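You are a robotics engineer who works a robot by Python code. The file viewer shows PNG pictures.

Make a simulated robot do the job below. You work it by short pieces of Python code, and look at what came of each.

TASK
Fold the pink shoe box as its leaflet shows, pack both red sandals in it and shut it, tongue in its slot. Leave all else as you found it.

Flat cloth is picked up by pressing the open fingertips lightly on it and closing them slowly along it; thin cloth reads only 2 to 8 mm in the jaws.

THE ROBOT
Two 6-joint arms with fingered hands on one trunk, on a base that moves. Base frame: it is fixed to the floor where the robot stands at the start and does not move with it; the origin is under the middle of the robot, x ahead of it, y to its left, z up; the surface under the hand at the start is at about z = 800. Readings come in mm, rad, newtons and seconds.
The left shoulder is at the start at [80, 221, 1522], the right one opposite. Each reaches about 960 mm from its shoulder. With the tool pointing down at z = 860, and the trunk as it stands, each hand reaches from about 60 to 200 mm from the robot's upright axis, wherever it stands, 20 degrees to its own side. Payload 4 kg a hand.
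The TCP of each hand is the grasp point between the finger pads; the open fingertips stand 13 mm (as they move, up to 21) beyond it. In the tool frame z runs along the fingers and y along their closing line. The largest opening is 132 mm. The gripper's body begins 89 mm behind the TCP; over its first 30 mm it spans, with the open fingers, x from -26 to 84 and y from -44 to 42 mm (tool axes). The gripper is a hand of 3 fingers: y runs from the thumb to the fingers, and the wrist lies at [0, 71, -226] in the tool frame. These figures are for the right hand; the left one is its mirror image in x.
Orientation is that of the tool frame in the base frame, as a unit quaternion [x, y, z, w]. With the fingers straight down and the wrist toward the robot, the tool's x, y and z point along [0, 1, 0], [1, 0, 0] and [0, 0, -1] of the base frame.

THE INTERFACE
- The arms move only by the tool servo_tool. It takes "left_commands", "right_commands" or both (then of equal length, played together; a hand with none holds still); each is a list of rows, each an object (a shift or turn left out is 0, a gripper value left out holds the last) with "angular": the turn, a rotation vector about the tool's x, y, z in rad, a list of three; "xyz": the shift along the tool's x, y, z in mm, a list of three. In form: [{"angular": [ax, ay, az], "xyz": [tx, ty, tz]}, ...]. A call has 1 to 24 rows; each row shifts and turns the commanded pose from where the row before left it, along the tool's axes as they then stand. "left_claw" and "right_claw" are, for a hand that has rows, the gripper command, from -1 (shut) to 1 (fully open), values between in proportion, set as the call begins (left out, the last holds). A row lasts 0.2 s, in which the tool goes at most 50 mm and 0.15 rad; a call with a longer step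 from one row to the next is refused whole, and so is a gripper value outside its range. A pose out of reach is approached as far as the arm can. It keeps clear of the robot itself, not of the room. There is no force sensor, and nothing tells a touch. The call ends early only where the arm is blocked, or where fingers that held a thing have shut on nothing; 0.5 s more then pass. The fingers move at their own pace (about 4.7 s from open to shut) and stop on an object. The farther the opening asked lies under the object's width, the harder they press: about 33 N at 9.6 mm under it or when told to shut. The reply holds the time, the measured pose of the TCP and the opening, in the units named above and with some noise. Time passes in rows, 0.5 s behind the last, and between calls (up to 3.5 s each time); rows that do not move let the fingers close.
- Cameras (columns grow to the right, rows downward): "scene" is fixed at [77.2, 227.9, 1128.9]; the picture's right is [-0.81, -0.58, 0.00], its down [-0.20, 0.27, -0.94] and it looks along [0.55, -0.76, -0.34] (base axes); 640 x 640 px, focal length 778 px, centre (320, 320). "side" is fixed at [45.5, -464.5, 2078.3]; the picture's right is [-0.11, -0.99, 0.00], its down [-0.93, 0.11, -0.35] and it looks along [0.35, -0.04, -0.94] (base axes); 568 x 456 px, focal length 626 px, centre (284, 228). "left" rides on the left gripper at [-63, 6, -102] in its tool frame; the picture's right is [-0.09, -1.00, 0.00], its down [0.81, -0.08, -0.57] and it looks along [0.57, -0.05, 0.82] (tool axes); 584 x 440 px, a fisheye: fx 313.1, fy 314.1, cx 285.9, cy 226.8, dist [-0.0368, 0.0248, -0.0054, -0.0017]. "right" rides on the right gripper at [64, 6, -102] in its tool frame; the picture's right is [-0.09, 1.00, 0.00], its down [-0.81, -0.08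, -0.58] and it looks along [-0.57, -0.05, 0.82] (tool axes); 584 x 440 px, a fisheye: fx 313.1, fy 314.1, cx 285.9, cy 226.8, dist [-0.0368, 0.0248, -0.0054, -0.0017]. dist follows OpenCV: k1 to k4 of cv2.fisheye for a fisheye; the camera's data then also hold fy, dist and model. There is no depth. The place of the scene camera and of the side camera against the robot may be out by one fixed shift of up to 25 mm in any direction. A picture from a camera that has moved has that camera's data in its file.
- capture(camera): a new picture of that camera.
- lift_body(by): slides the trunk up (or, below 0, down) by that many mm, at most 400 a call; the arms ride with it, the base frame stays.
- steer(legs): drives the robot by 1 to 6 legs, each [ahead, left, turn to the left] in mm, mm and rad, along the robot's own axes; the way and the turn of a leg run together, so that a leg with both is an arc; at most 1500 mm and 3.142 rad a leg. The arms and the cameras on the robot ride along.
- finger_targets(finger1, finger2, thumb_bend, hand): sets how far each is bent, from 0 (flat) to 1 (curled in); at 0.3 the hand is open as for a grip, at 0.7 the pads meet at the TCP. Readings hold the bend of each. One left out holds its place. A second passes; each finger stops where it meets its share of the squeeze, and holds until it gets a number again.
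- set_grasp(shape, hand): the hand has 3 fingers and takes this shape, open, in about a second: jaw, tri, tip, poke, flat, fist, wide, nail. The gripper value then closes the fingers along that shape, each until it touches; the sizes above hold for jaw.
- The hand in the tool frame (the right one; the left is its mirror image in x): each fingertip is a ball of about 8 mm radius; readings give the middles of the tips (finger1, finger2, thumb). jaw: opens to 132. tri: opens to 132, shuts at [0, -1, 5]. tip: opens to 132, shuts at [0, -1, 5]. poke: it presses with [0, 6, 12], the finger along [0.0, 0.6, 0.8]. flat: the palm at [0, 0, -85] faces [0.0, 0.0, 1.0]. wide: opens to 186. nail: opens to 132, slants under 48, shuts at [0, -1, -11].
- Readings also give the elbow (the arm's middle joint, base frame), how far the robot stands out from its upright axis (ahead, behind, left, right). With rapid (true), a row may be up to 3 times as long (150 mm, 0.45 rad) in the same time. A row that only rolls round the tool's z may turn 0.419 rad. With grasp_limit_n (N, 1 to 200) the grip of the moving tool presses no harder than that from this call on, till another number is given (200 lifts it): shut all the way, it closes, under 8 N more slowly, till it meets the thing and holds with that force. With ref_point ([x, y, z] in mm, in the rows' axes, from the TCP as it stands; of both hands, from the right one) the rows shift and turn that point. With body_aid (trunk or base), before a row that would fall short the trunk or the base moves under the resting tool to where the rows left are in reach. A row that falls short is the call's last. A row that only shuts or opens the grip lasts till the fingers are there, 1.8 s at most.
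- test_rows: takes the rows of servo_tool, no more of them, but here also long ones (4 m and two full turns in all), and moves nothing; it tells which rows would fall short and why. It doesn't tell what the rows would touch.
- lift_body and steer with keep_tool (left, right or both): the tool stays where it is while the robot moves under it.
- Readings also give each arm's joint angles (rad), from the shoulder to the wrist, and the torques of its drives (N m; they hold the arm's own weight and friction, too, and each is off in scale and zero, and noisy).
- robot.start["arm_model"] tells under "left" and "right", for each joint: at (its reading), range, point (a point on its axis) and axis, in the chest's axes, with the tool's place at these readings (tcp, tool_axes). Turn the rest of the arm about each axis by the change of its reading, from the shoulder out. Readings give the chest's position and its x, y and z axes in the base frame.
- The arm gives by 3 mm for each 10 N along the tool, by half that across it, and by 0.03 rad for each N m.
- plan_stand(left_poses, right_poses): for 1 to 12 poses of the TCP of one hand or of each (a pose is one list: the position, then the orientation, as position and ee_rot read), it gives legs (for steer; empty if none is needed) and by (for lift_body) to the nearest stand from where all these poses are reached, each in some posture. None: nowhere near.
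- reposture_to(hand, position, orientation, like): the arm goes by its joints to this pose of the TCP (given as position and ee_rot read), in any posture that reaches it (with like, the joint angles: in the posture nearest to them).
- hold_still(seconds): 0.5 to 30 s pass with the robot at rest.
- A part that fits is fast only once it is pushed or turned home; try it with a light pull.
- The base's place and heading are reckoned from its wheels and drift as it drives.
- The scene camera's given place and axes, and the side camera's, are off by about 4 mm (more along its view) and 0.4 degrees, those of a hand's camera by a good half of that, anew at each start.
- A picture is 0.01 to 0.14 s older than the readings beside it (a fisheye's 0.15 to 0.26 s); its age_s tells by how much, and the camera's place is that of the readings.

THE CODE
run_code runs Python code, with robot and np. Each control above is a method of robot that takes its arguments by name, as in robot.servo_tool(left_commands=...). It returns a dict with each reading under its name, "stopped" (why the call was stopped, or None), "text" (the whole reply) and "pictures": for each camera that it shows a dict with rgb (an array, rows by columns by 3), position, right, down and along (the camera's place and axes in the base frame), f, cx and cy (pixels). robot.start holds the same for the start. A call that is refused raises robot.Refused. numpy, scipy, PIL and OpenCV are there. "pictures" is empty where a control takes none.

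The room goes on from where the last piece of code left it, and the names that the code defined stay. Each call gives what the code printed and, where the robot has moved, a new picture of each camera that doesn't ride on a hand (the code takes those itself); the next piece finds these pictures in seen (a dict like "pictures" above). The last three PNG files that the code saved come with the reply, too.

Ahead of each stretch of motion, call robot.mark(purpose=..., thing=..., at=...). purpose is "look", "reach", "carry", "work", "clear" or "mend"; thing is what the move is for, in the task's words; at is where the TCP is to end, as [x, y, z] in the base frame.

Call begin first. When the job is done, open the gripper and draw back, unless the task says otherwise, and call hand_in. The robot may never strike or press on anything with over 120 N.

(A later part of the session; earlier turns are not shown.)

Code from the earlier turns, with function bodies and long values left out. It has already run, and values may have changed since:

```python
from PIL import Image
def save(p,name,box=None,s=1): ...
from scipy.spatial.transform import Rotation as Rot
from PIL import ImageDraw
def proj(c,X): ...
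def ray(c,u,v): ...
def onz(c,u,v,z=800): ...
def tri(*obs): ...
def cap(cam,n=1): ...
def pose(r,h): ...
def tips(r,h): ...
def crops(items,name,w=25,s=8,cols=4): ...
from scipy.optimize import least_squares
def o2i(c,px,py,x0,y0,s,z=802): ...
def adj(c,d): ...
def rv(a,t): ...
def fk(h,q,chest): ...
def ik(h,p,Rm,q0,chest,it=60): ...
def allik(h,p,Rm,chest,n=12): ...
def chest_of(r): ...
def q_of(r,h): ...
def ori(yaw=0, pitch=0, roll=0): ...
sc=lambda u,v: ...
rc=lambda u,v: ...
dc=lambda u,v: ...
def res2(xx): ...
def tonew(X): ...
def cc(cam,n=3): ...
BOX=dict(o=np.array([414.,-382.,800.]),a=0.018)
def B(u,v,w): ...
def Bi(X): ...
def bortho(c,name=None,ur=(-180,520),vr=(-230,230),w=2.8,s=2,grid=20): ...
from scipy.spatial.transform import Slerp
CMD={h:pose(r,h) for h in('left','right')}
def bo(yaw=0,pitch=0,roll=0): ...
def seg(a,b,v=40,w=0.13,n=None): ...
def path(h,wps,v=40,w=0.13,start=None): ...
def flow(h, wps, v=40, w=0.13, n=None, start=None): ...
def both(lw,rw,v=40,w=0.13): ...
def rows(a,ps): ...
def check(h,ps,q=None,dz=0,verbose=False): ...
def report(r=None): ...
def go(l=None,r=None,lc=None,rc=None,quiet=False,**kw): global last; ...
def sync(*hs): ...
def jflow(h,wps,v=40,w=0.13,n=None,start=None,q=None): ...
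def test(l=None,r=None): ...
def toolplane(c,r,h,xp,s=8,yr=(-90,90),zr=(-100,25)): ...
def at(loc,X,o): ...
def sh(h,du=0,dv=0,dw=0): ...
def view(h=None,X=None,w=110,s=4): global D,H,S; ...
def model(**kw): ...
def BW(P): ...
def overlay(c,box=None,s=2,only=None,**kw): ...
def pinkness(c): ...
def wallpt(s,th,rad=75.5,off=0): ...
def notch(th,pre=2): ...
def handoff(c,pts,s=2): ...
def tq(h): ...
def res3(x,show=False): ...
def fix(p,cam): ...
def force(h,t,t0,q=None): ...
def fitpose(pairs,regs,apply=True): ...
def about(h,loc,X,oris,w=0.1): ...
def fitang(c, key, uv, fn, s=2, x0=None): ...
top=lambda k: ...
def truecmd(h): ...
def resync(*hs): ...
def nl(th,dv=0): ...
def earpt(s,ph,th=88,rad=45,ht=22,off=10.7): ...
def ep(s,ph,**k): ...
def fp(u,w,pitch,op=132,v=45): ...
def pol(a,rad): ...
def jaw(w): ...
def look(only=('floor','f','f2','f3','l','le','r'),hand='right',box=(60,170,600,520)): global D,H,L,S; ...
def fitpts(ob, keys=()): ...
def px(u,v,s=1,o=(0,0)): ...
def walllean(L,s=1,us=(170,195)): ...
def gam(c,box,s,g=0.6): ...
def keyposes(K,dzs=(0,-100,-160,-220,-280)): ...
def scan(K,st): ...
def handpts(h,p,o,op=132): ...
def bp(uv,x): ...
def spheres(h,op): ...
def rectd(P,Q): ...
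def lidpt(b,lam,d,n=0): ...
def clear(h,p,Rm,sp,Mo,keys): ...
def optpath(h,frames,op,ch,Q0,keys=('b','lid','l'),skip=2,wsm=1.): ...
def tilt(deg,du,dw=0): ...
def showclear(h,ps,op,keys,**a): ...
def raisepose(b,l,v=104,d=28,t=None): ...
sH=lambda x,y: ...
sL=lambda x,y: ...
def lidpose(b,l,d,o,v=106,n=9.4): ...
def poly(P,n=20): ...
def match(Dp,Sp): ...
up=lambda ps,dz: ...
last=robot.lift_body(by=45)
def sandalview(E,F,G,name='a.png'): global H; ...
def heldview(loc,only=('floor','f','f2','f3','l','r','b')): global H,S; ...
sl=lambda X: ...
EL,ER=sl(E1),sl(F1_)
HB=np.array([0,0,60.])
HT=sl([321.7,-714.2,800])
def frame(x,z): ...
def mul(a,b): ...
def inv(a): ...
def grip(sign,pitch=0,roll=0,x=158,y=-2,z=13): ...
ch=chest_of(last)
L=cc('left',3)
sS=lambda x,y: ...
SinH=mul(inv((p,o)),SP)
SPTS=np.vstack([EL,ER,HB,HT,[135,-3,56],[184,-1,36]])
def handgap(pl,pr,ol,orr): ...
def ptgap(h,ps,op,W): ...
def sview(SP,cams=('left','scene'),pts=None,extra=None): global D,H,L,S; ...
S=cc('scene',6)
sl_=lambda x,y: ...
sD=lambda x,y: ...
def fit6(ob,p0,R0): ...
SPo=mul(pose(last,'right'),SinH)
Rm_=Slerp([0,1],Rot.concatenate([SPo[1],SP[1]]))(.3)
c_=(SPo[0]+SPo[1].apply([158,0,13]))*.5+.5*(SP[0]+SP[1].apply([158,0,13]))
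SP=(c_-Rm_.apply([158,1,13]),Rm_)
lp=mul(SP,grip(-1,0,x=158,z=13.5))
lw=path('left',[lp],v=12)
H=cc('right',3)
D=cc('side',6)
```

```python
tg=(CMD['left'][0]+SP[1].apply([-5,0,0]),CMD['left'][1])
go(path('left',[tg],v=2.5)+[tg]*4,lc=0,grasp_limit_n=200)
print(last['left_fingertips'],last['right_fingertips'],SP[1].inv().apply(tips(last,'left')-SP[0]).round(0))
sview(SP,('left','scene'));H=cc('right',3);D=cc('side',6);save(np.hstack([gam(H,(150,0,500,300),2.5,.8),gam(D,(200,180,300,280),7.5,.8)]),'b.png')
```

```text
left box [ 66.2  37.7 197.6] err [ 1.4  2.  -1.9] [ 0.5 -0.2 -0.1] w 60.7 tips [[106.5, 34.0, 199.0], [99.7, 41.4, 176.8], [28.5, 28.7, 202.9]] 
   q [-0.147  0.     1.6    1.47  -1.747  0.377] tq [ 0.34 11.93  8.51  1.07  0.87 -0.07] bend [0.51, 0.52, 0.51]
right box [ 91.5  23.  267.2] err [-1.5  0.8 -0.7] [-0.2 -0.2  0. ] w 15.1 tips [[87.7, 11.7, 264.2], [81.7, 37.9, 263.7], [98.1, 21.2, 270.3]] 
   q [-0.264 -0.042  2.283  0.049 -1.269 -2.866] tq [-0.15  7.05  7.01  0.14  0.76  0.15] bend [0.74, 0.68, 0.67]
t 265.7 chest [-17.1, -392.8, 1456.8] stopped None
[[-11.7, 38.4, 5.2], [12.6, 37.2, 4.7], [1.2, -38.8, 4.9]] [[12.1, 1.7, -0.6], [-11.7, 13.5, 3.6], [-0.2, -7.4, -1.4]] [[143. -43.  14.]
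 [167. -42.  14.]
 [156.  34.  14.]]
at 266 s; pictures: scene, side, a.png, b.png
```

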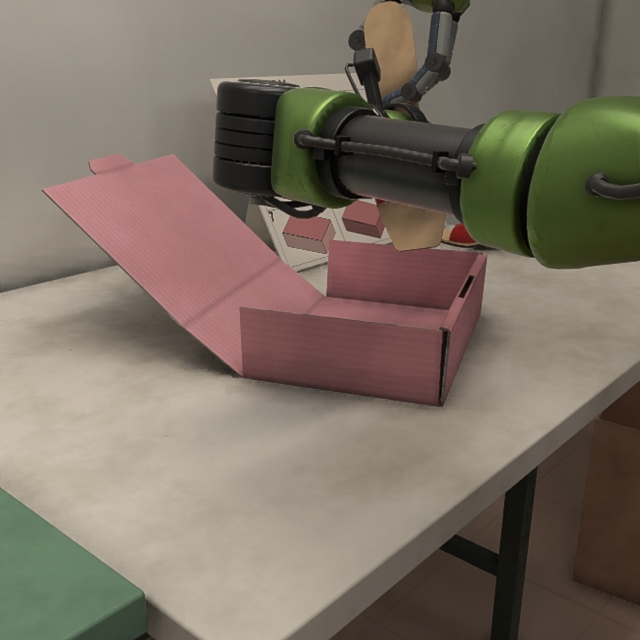

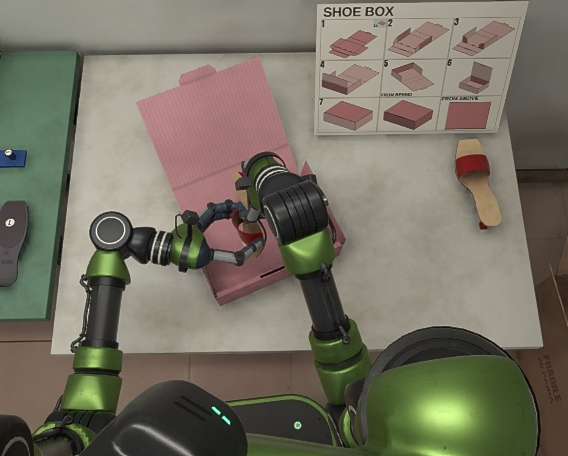

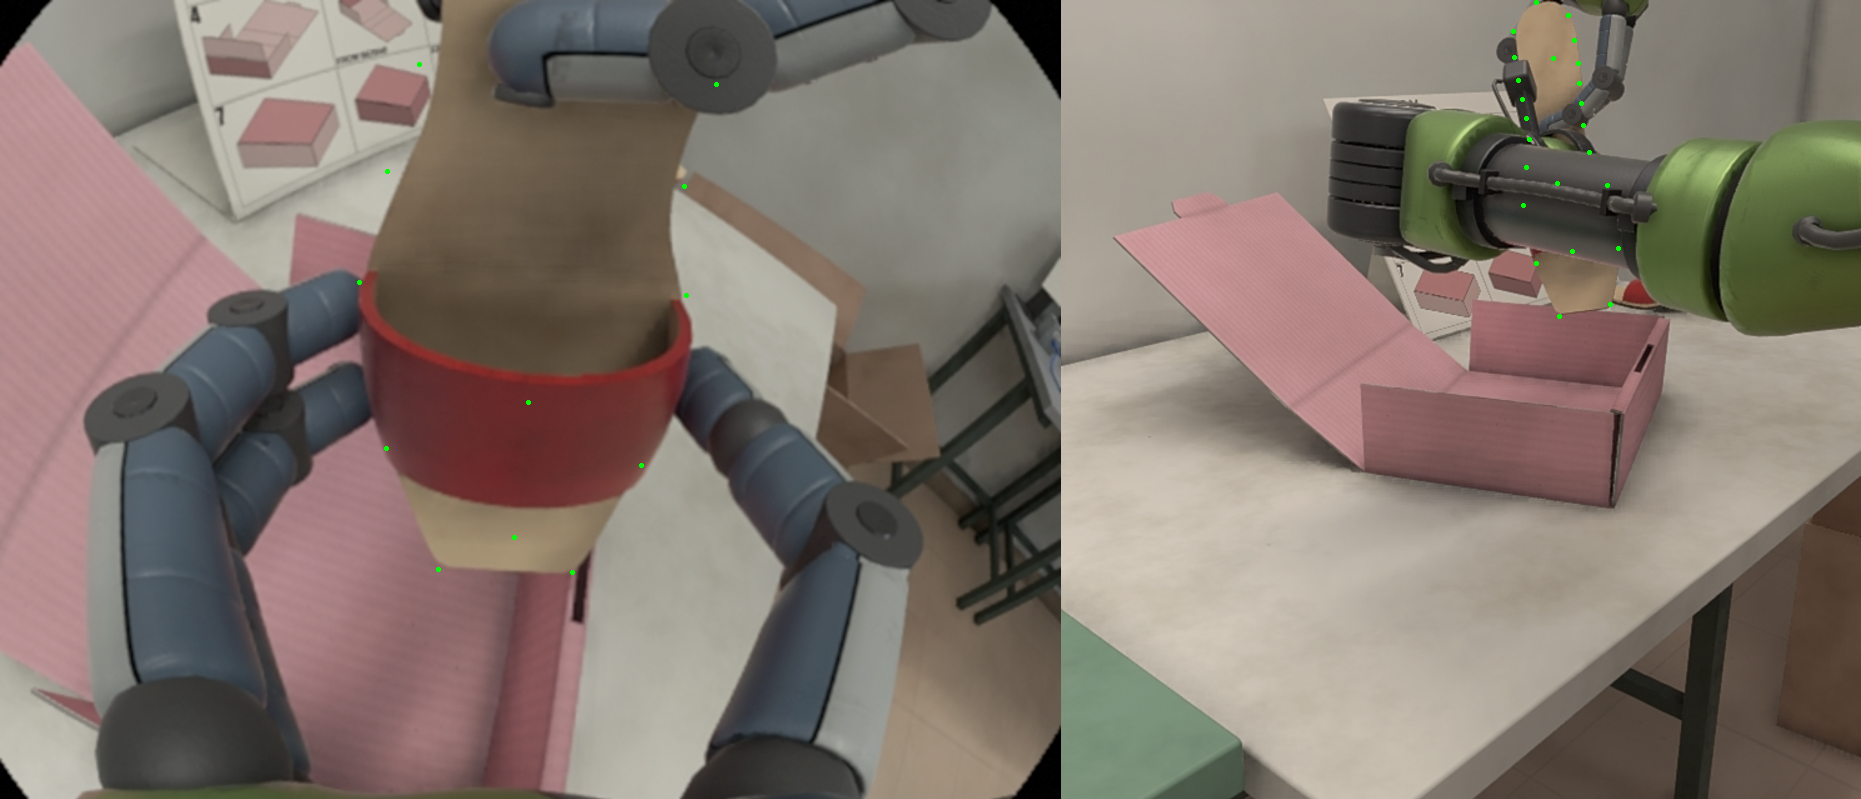

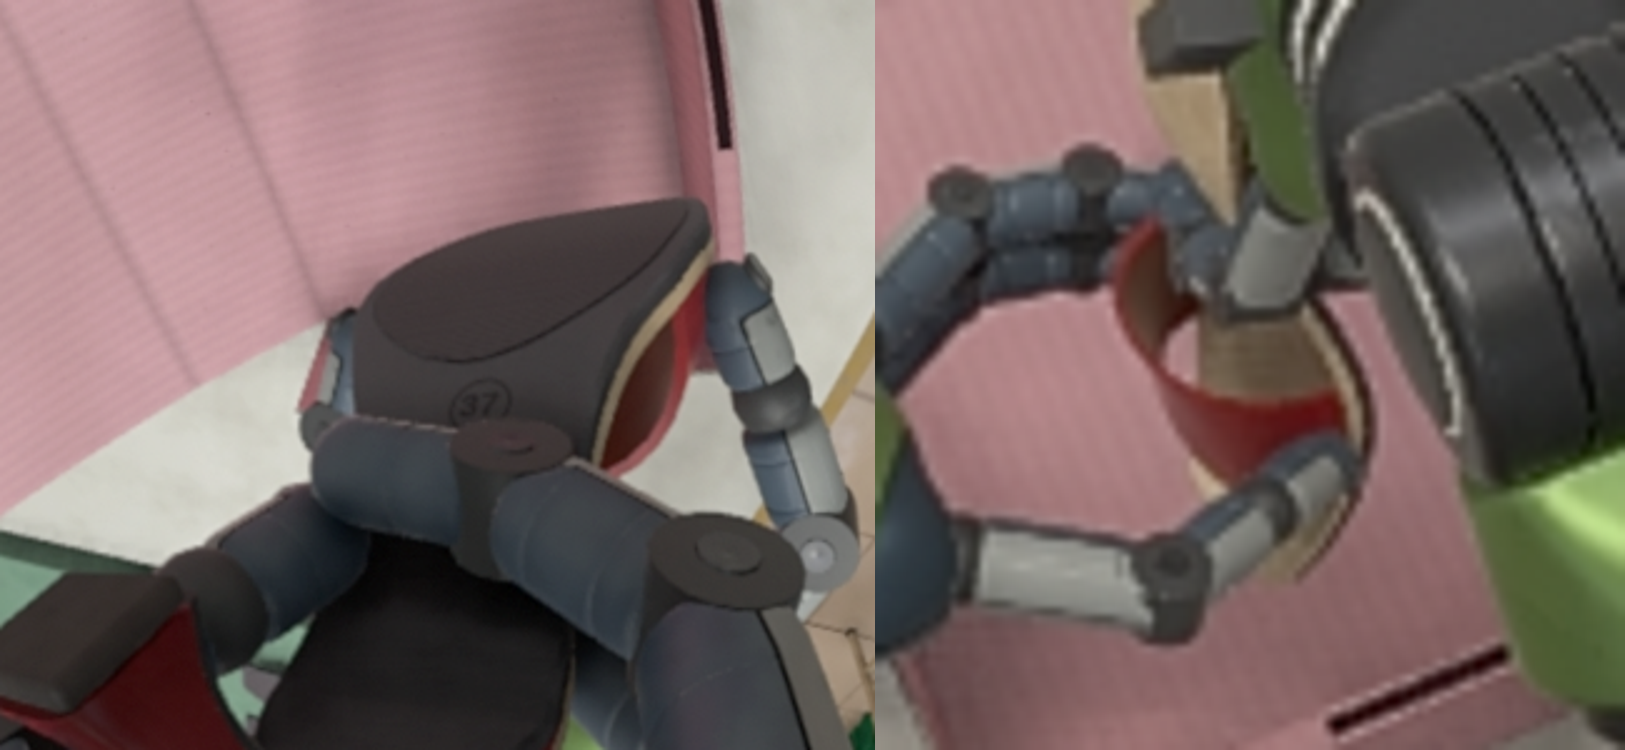

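```python
last=robot.hold_still(seconds=0.5);print(last['left_grip_width'],last['left_fingertips'])
if last['left_grip_width']>57:
    robot.mark(purpose='clear',thing='first red sandal',at=CMD['right'][0].tolist())
    go(r=[CMD['right']]*5,rc=92,grasp_limit_n=200)
    print(last['left_fingertips'])
sview(SP,('left','scene'));H=cc('right',3);D=cc('side',6);save(np.hstack([gam(H,(0,0,584,440),750/440,.8)[:749],gam(D,(200,180,300,280),7.5,.8)[:749]])[:,100:],'b.png')
```

```text
59.8 [[-11.7, 38.4, 5.2], [12.6, 37.2, 4.7], [-0.3, -38.4, 3.4]]
left box [ 66.4  37.6 197.3] err [ 1.6  2.  -2.2] [ 0.5 -0.2 -0.1] w 59.4 tips [[106.7, 34.0, 198.7], [100.1, 40.5, 177.4], [29.4, 29.7, 204.4]] 
   q [-0.147  0.     1.6    1.47  -1.747  0.375] tq [ 0.33 12.3   8.95  1.82  0.39 -0.19] bend [0.51, 0.52, 0.51]
right box [ 91.3  23.1 266.7] err [-1.7  0.9 -1.2] [-0.3 -0.   0.1] w 92.5 tips [[38.6, 25.0, 246.3], [43.2, 47.5, 252.2], [144.0, 11.7, 275.0]] 
   q [-0.264 -0.042  2.283  0.051 -1.271 -2.868] tq [0.23 6.93 6.56 0.07 0.89 0.12] bend [0.42, 0.42, 0.42]
t 268.2 chest [-17.1, -392.8, 1456.8] stopped None
[[-11.7, 38.4, 5.2], [11.5, 37.1, 5.2], [-0.3, -38.4, 3.4]]
at 268 s; pictures: scene, side, a.png, b.png
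```

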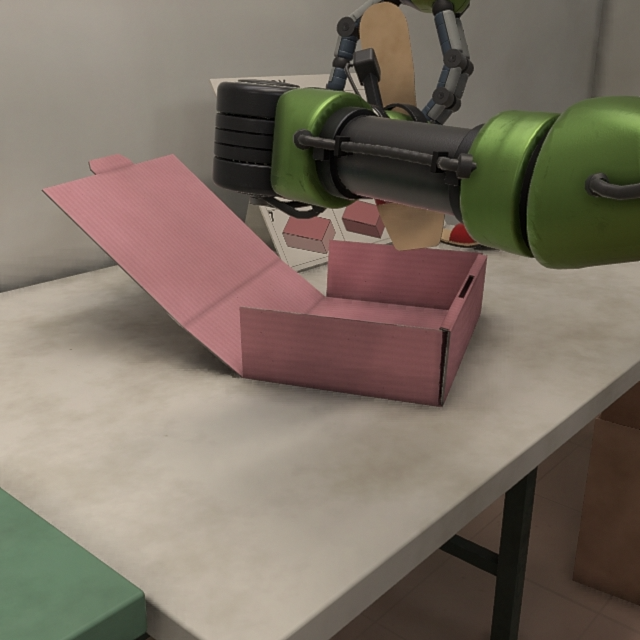

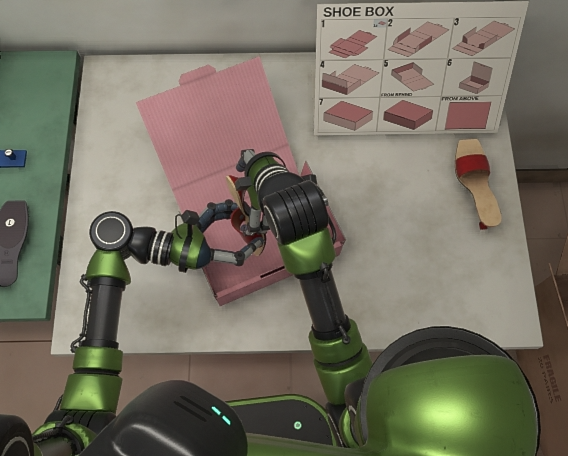

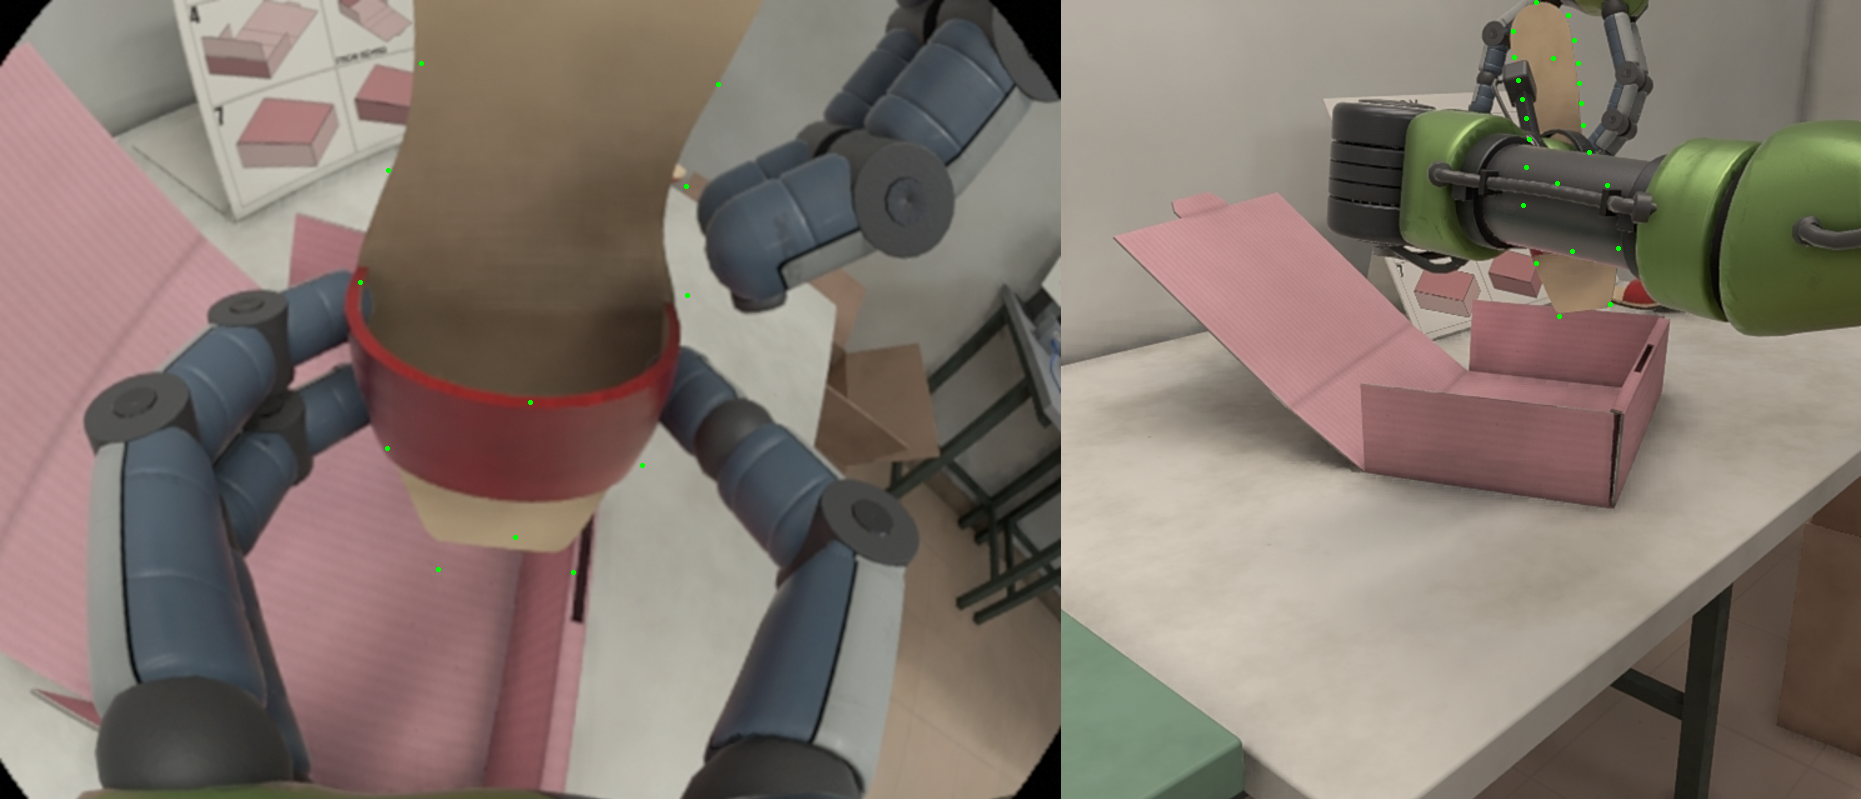

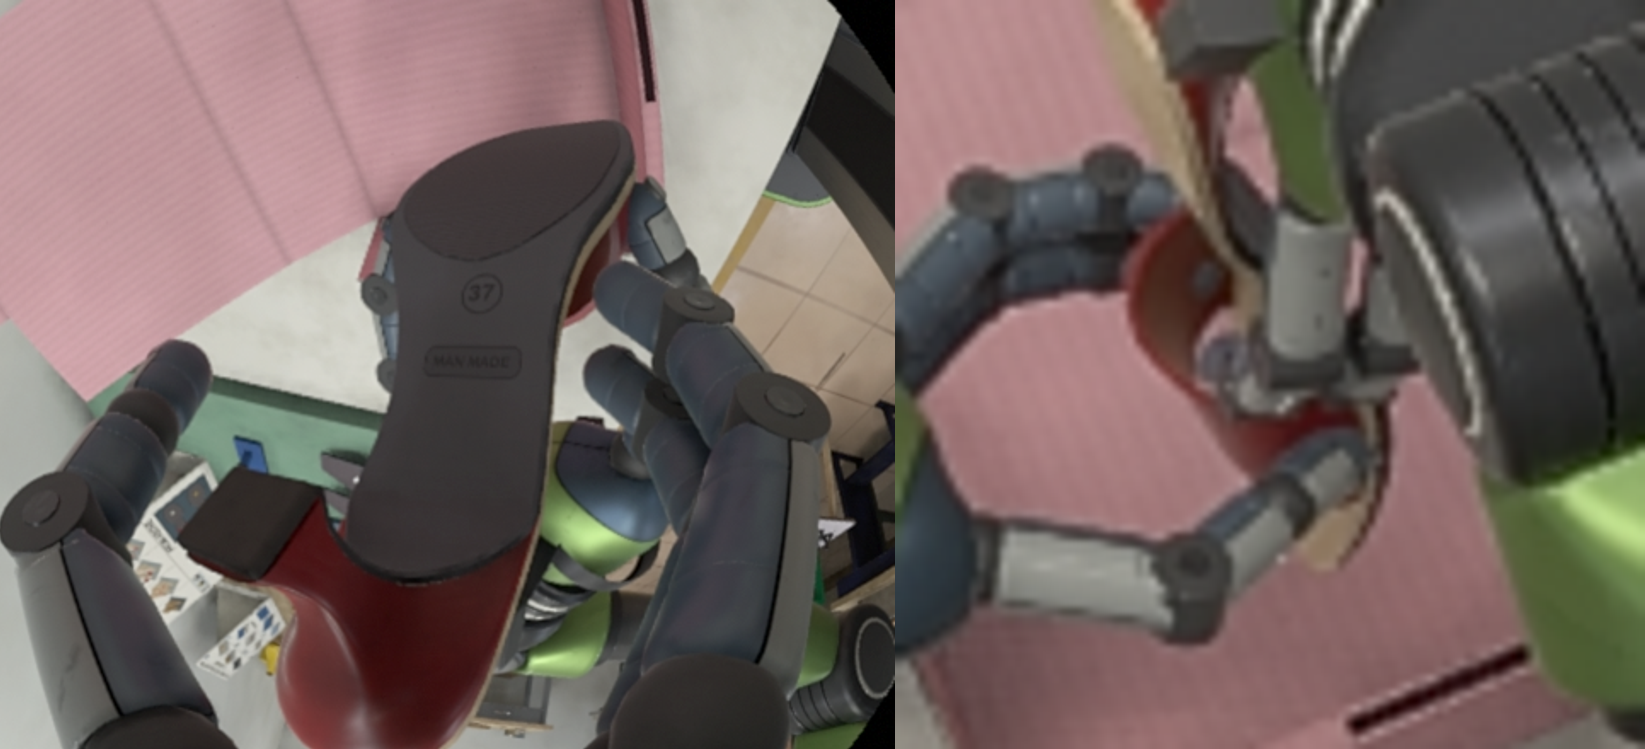

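```python
piv_=np.array([156,0,14.]);dR=Rot.from_euler('y',5,degrees=True)
SP=mul(SP,(piv_-dR.apply(piv_)+[0,-2,0],dR));SinL=mul(inv(pose(last,'left')),SP)
SD=np.vstack([poly(EL,3),poly(ER,3),HB,np.linspace(HT,[25,0,45],5),[135,-3,56],[184,-1,36],[135,22,42],[135,-28,42]])
Wp=SP[0]+SP[1].apply(SD)
SP2=(np.array([448.5,-962.8,800.]),Rot.from_euler('z',-3,degrees=True));G2=mul(SP2,grip(1,0,-8,x=155,y=2.5,z=14))
print(allik('right',*G2,ch,8))
p,o=CMD['right'];r1=flow('right',[(p+o.apply([30,4,-30]),o),(p+o.apply([85,4,-55]),o)],v=25)
q1=[q for q in allik('right',*up(G2,85),ch,8) if q[4]<0][0]
rw=r1+jflow('right',[up(G2,85)+(q1,)],start=r1[-1],v=40);check('right',rw)
print([ptgap('right',ps,92,Wp) for ps in [CMD['right']]+rw]);print(np.array([a[0] for a in rw]).round(0).tolist())
def sandal_in_box(u,v,head): 
    Rs=Rot.from_euler('z',head+np.degrees(BOX['a']),degrees=True);return (B(u,v,2.7)-Rs.apply([156,0,0]),Rs)
SPp=sandal_in_box(82,-44,-82);pp=mul(SPp,inv(SinL));print(Bi(SPp[0]+SPp[1].apply(SPTS[[0,2,9,10,12,19,20]])).round(0).tolist())
hov=up(pp,150);q2=[q for q in allik('left',*hov,ch,8) if q[4]<0][0];print(q2)
lw=jflow('left',[hov+(q2,)],v=30,w=.11);check('left',lw)
Mo=model()
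for ps in lw[::2]:
    s_=mul(ps,SinL);W_=s_[0]+s_[1].apply(SD);print(Bi(ps[0]).round(0),s_[1].apply([1,0,0]).round(1),s_[1].apply([0,0,1]).round(1),int(min(rectd(Bi(W_),Mo[k]).min() for k in('r','f2','b','lid','l'))),showclear('left',ps,60,('lid',))[0]['lid'][0],int(W_[:,2].min()))
```

```text
[]
right 19 bad [(3, 0.047), (4, 0.095)] 
  min [-0.2  -0.04  0.92 -0.62 -1.41 -3.  ] max [ 0.5   0.62  2.35  0.32 -1.16 -1.83] end [ 0.5   0.62  0.92 -0.62 -1.16 -1.83] step [0.07 0.05 0.12 0.08 0.03 0.1 ]
[5, 14, 25, 36, 51, 69, 82, 89, 103, 123, 148, 177, 200, 216, 236, 258, 282, 306, 330, 355]
[[478.0, -482.0, 1079.0], [476.0, -501.0, 1087.0], [476.0, -521.0, 1091.0], [476.0, -542.0, 1095.0], [477.0, -562.0, 1096.0], [498.0, -574.0, 1082.0], [519.0, -594.0, 1066.0], [538.0, -617.0, 1050.0], [555.0, -641.0, 1034.0], [571.0, -667.0, 1018.0], [586.0, -695.0, 1002.0], [598.0, -724.0, 987.0], [608.0, -756.0, 972.0], [615.0, -789.0, 958.0], [619.0, -824.0, 945.0], [620.0, -860.0, 932.0], [618.0, -896.0, 921.0], [612.0, -932.0, 912.0], [603.0, -968.0, 904.0]]
[[112.0, -111.0, 13.0], [109.0, -18.0, 16.0], [84.0, 100.0, 61.0], [72.0, -120.0, 13.0], [43.0, -31.0, 16.0], [42.0, 91.0, 61.0], [60.0, 110.0, 63.0]]
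[-0.81  0.39  1.49 -0.63 -1.55 -1.96]
left 32 bad [] 
  min [-0.8   0.02  1.5  -0.63 -1.73 -1.96] max [-0.18  0.39  1.59  1.4  -1.55  0.3 ] end [-0.8   0.39  1.5  -0.63 -1.55 -1.96] step [0.02 0.01 0.   0.07 0.01 0.08]
[ 66.  28. 195.] [-0.2  0.2 -1. ] [-0.4  0.9  0.2] 54 193 918
[ 67.  13. 187.] [ 0.   0.2 -1. ] [-0.3  0.9  0.2] 55 191 913
[ 67.  -1. 181.] [ 0.2  0.3 -0.9] [-0.3  0.9  0.2] 64 194 905
[ 65. -13. 176.] [ 0.4  0.3 -0.9] [-0.3  0.9  0.2] 67 199 901
[ 62. -25. 171.] [ 0.6  0.3 -0.7] [-0.2  0.9  0.3] 65 205 900
[ 58. -36. 166.] [ 0.7  0.3 -0.6] [-0.2  0.9  0.3] 64 208 902
[ 53. -44. 161.] [ 0.9  0.3 -0.5] [-0.1  0.9  0.3] 60 206 905
[ 49. -51. 155.] [ 0.9  0.2 -0.3] [-0.   0.9  0.4] 54 205 909
[ 45. -56. 150.] [ 1.   0.  -0.2] [0.  0.9 0.5] 47 205 910
[ 43. -59. 145.] [ 1.  -0.1 -0. ] [0.1 0.8 0.6] 43 201 909
[ 42. -60. 141.] [ 1.  -0.2  0.1] [0.1 0.7 0.7] 43 192 910
[ 44. -59. 139.] [ 0.9 -0.4  0.1] [0.2 0.6 0.8] 47 185 905
[ 48. -57. 139.] [ 0.8 -0.5  0.2] [0.2 0.5 0.8] 41 181 899
[ 55. -54. 143.] [ 0.7 -0.7  0.2] [0.1 0.4 0.9] 26 180 902
[ 64. -50. 150.] [ 0.6 -0.8  0.1] [0.1 0.2 1. ] 37 179 914
[ 74. -45. 163.] [ 0.5 -0.9  0.1] [0.  0.1 1. ] 71 178 937
at 268 s; pictures: none, as the robot has not moved
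```

```python
Rz=lambda a:Rot.from_euler('z',a,degrees=True)
r1=flow('right',[(p+o.apply([30,6,-30]),Rz(-3)*o),(p+o.apply([85,6,-55]),Rz(-14)*o)],v=25)
rw=r1+jflow('right',[up(G2,85)+(q1,)],start=r1[-1],v=40);check('right',rw)
print([ptgap('right',ps,92,Wp) for ps in rw[:6]])
LW=lw;lw=[CMD['left']]*7+LW[:22]
rr=rw+[rw[-1]]*20
print([ptgap('right',b,92,mul(a,SinL)[0]+mul(a,SinL)[1].apply(SD)) for a,b in zip(lw,rr)])
if test(lw,rw):
    robot.mark(purpose='carry',thing='first red sandal',at=pp[0].tolist())
    go(lw,rw);SP=mul(pose(last,'left'),SinL);sview(SP,('left','scene'))
```

```text
right 18 bad [] 
  min [-0.21 -0.06  0.92 -0.62 -1.37 -2.9 ] max [ 0.5   0.62  2.39  0.1  -1.16 -1.83] end [ 0.5   0.62  0.92 -0.62 -1.16 -1.83] step [0.05 0.06 0.12 0.05 0.03 0.08]
[14, 24, 38, 58, 74, 81]
[12, 24, 38, 56, 72, 80, 87, 92, 112, 129, 140, 158, 181, 208, 236, 265, 293, 321, 324, 320, 318, 316, 313, 309, 305, 303, 299, 294, 289]
every row is in reach
left box [ 44.5 -62.2 137.5] err [ 2.1 -1.7 -2.6] [ 0.5 -0.1 -0.1] w 59.4 tips [[14.7, -79.8, 158.4], [34.5, -91.5, 161.5], [62.0, -43.8, 108.5]] 
   q [-0.604  0.264  1.539  0.019 -1.611 -1.237] tq [-0.11 18.42  9.2   0.25  0.76  0.17] bend [0.51, 0.52, 0.51]
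right box [  59.7 -493.9  103.8] err [1.7 1.5 0. ] [ 0.1 -0.1  0.1] w 92.5 tips [[68.1, -438.3, 97.5], [89.9, -447.0, 100.5], [41.5, -545.0, 99.1]] 
   q [ 0.496  0.595  0.979 -0.613 -1.185 -1.843] tq [ 0.15 17.46  7.5  -0.42  0.41  0.12] bend [0.42, 0.42, 0.42]
t 275.9 chest [-16.8, -395.8, 1455.3] stopped None
at 276 s; pictures: scene, side, a.png
```

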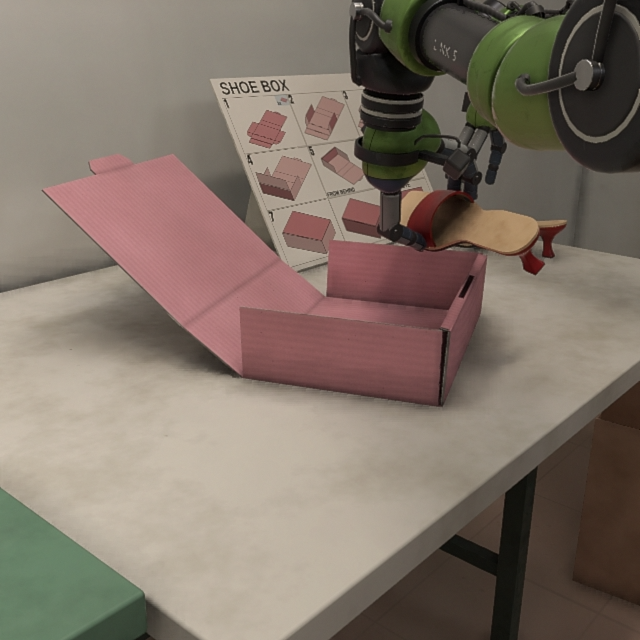

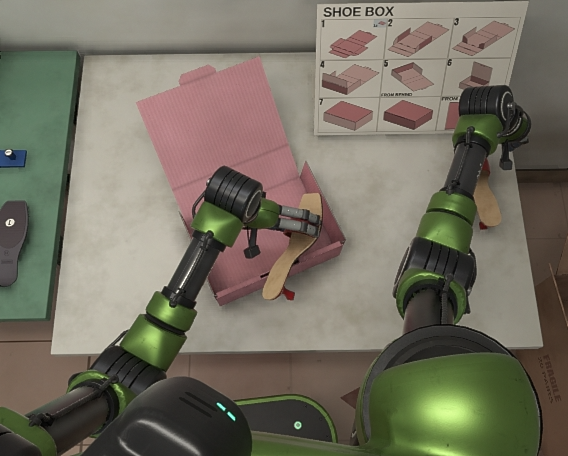

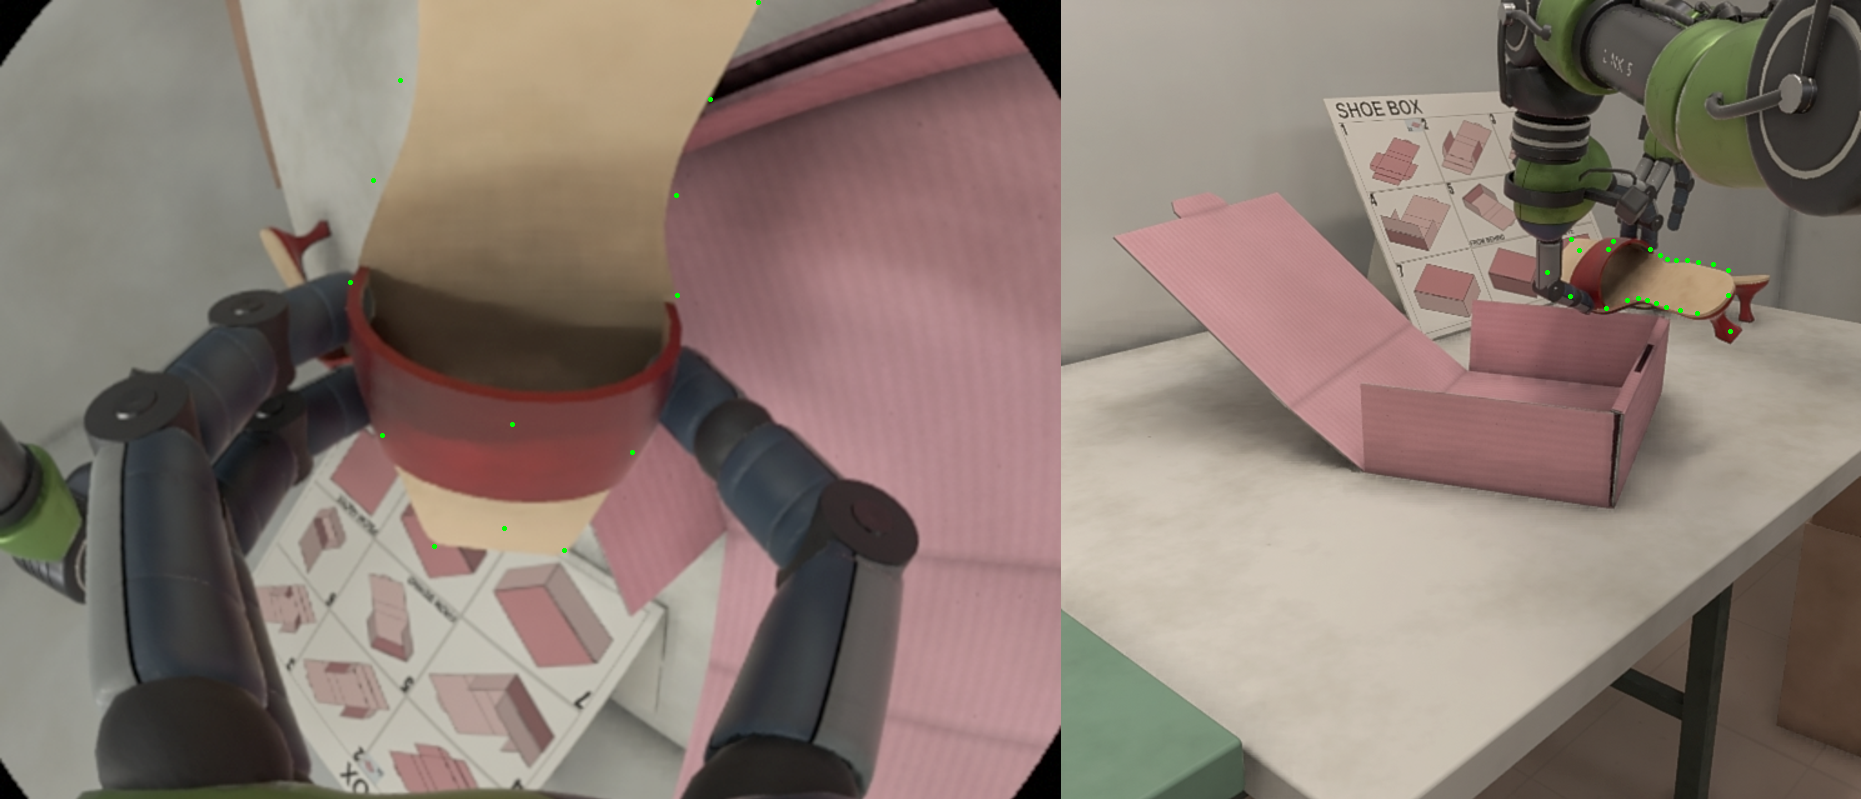

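```python
dR=Rot.from_euler('yx',[-1.5,-2.5],degrees=True);SinL=mul(SinL,(piv_-dR.apply(piv_),dR))
pp=mul(SPp,inv(SinL));hov=up(pp,112)
lw=flow('left',[hov],v=30,w=.11);check('left',lw)
print([int(min(rectd(Bi(mul(a,SinL)[0]+mul(a,SinL)[1].apply(SD)),Mo[k]).min() for k in('r','f2','b','lid','l'))) for a in lw],[showclear('left',a,60,('f2','r'))[0]['f2'][0] for a in lw])
if test(lw):
    go(lw);SP=mul(pose(last,'left'),SinL);sview(SP,('left','scene'))
    D=cc('side',6);im=Image.fromarray(overlay(D,(160,140,370,320),6,only=('floor','f','f2','l','r')));d=ImageDraw.Draw(im)
    for X in SP[0]+SP[1].apply(SPTS):
        u,v=(proj(D,X)+.5-[160,140])*6;d.ellipse([u-3,v-3,u+3,v+3],fill='blue')
    im.save('b.png')
```

```text
left 11 bad [] 
  min [-0.82  0.29  1.4  -0.68 -1.63 -1.9 ] max [-0.62  0.38  1.52 -0.04 -1.47 -1.31] end [-0.82  0.38  1.4  -0.68 -1.47 -1.9 ] step [0.02 0.02 0.01 0.07 0.03 0.07]
[47, 51, 42, 32, 24, 21, 22, 29, 40, 53, 54] [59, 65, 65, 62, 59, 56, 54, 52, 50, 49, 49]
every row is in reach
left box [ 80.7 -44.8 132.2] err [ 2.1 -1.1 -1.2] [0.2 0.3 0.2] w 59.4 tips [[41.4, -38.6, 124.8], [45.7, -61.4, 126.3], [118.8, -39.5, 130.3]] 
   q [-0.826  0.374  1.407 -0.684 -1.48  -1.897] tq [-0.47 22.08  9.18 -1.17  0.73 -0.01] bend [0.51, 0.52, 0.51]
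right box [  59.6 -493.9  103.8] err [1.6 1.5 0. ] [ 0.1 -0.1  0.1] w 92.5 tips [[68.0, -438.2, 97.5], [89.8, -447.0, 100.5], [41.4, -545.0, 99.1]] 
   q [ 0.496  0.595  0.979 -0.613 -1.185 -1.843] tq [-0.05 18.18  7.04 -0.44  0.42  0.1 ] bend [0.42, 0.42, 0.42]
t 278.6 chest [-16.9, -396.1, 1455.4] stopped None
at 279 s; pictures: scene, side, a.png, b.png
```

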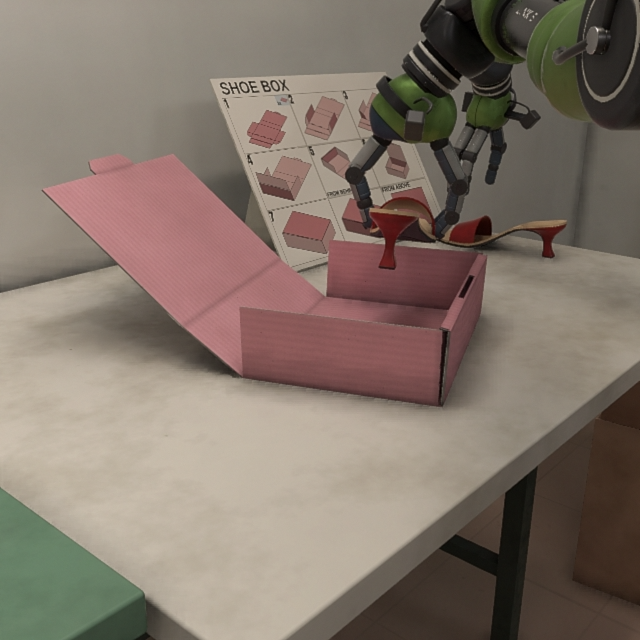

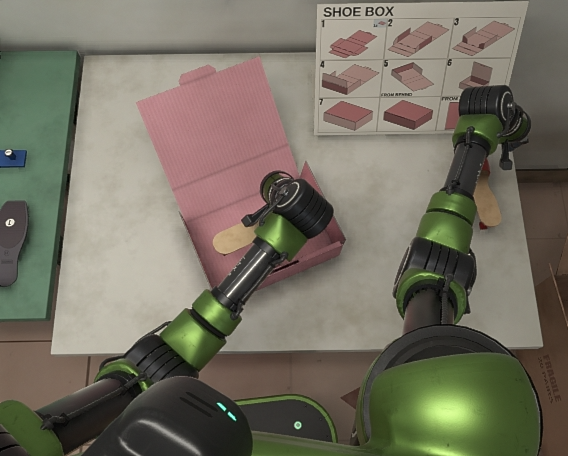

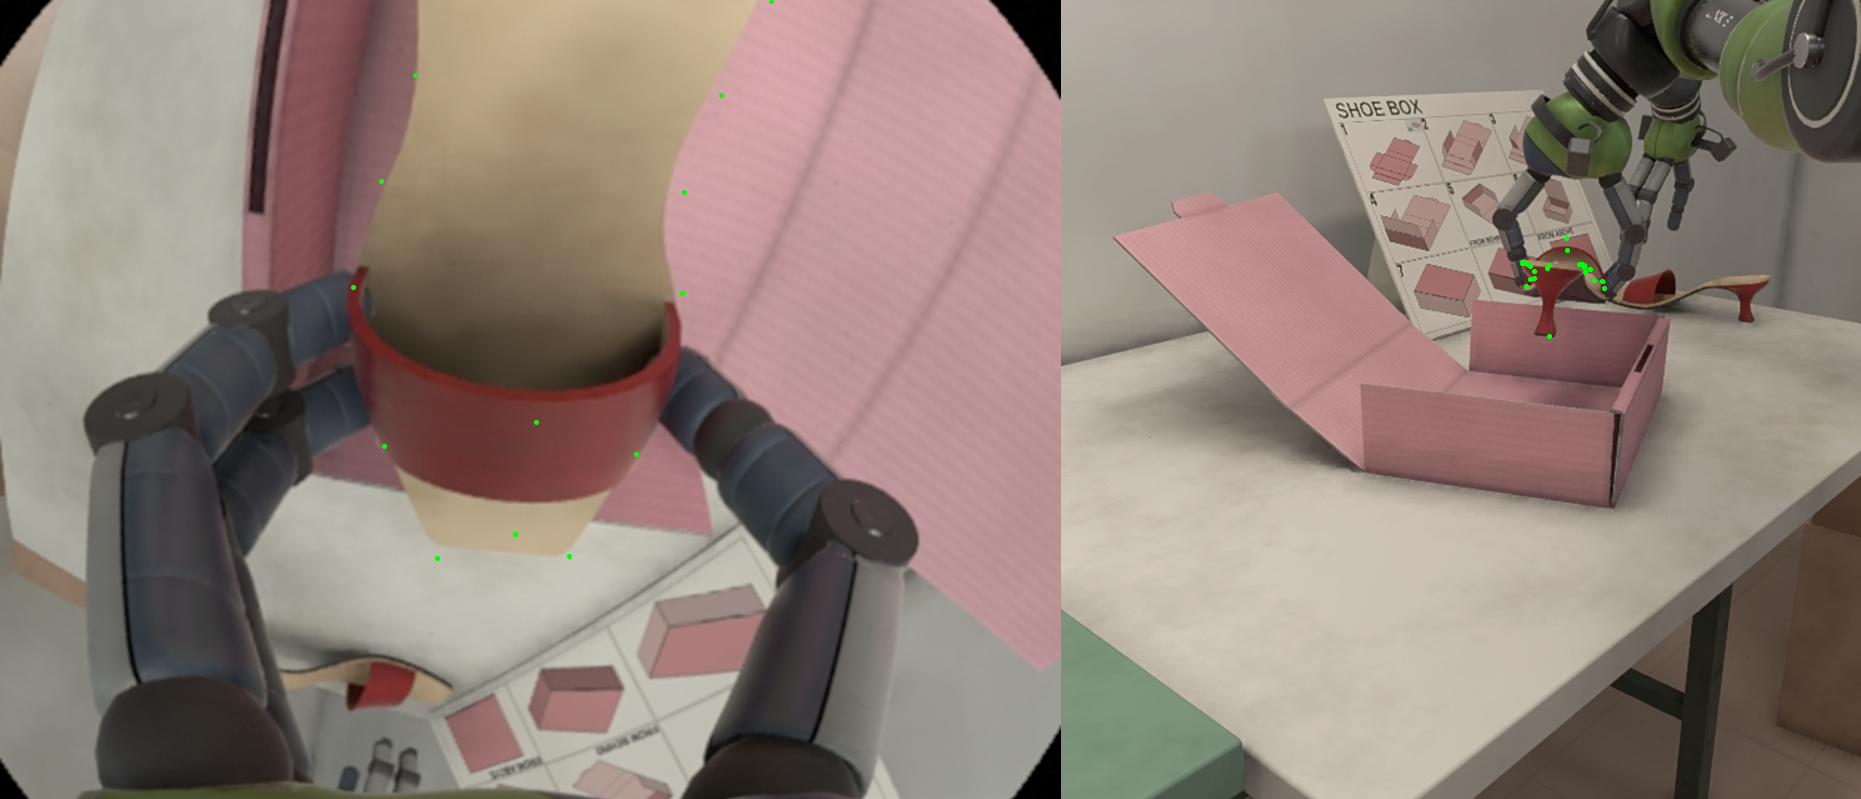

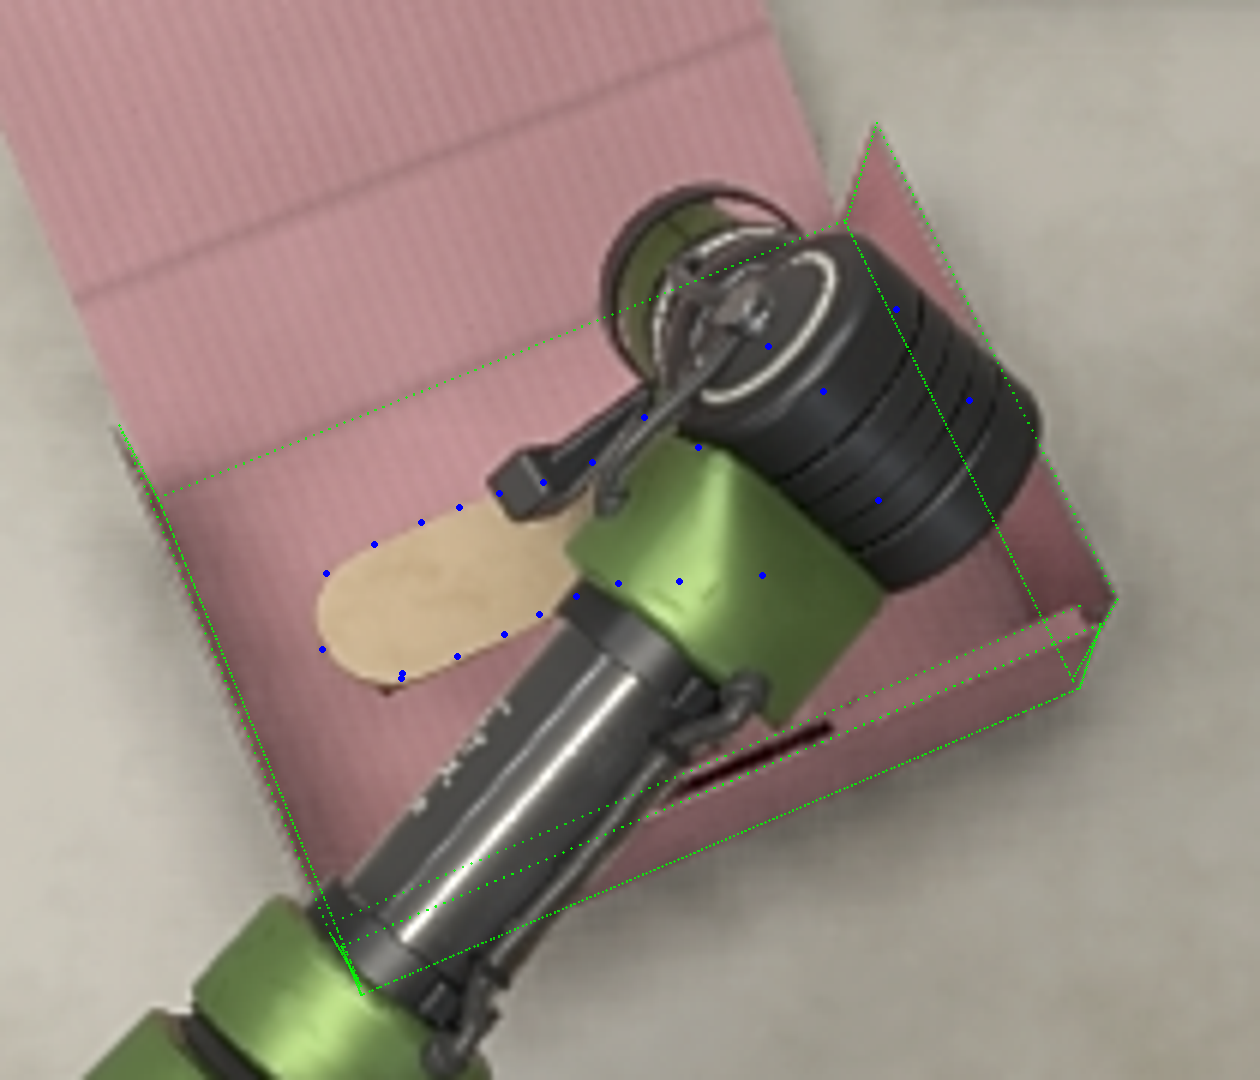

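```python
dR=Rot.from_euler('x',3,degrees=True);SinL=mul(SinL,(piv_-dR.apply(piv_)-[0,0,1],dR))
SPp=sandal_in_box(84,-42,-81);pp=mul(SPp,inv(SinL));print(Bi(pp[0]+pp[1].apply(last['left_fingertips'])).round(1),showclear('left',pp,78,('f3','f2','r'))[0])
lw=flow('left',[up(pp,60),up(pp,12)],v=18)+path('left',[up(pp,0)],v=4,start=up(pp,12));check('left',lw)
tl0=tq('left')
if test(lw):
    go(lw);print(force('left',tq('left'),tl0));SP=mul(pose(last,'left'),SinL);sview(SP,('left','scene'))
```

```text
[[ 41.6 -35.6  16.9]
 [ 46.3 -58.3  18.4]
 [119.2 -35.3  18.8]] {'f3': (3, 21), 'f2': (3, 21), 'r': (68, 8), 'table': (9, 0), 'green': (420, 24)}
left 9 bad [] 
  min [-0.81  0.38  1.04 -0.67 -1.44 -1.88] max [-0.8   0.41  1.36 -0.64 -1.22 -1.7 ] end [-0.8   0.41  1.04 -0.67 -1.22 -1.7 ] step [0.01 0.01 0.06 0.01 0.04 0.03]
every row is in reach
left box [ 84.2 -41.6  23.1] err [2.9 0.4 0.6] [ 0.3  0.1 -0. ] w 59.4 tips [[44.5, -36.1, 17.5], [49.2, -58.8, 18.9], [122.1, -35.8, 19.4]] 
   q [-0.799  0.405  1.051 -0.675 -1.23  -1.707] tq [ 0.16 17.59  5.23  0.1   0.79  0.14] bend [0.51, 0.53, 0.51]
right box [  59.5 -491.9  105.5] err [0.9 3.4 1.7] [ 0.1 -0.1  0.1] w 92.5 tips [[67.9, -436.2, 99.2], [89.7, -445.0, 102.2], [41.3, -543.0, 100.8]] 
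   q [ 0.496  0.595  0.976 -0.613 -1.183 -1.841] tq [-0.16 18.57  7.25 -0.54  0.53  0.12] bend [0.42, 0.42, 0.42]
t 280.7 chest [-16.7, -395.0, 1456.9] stopped None
[-1.5  1.7 12.1]
at 281 s; pictures: scene, side, a.png
```

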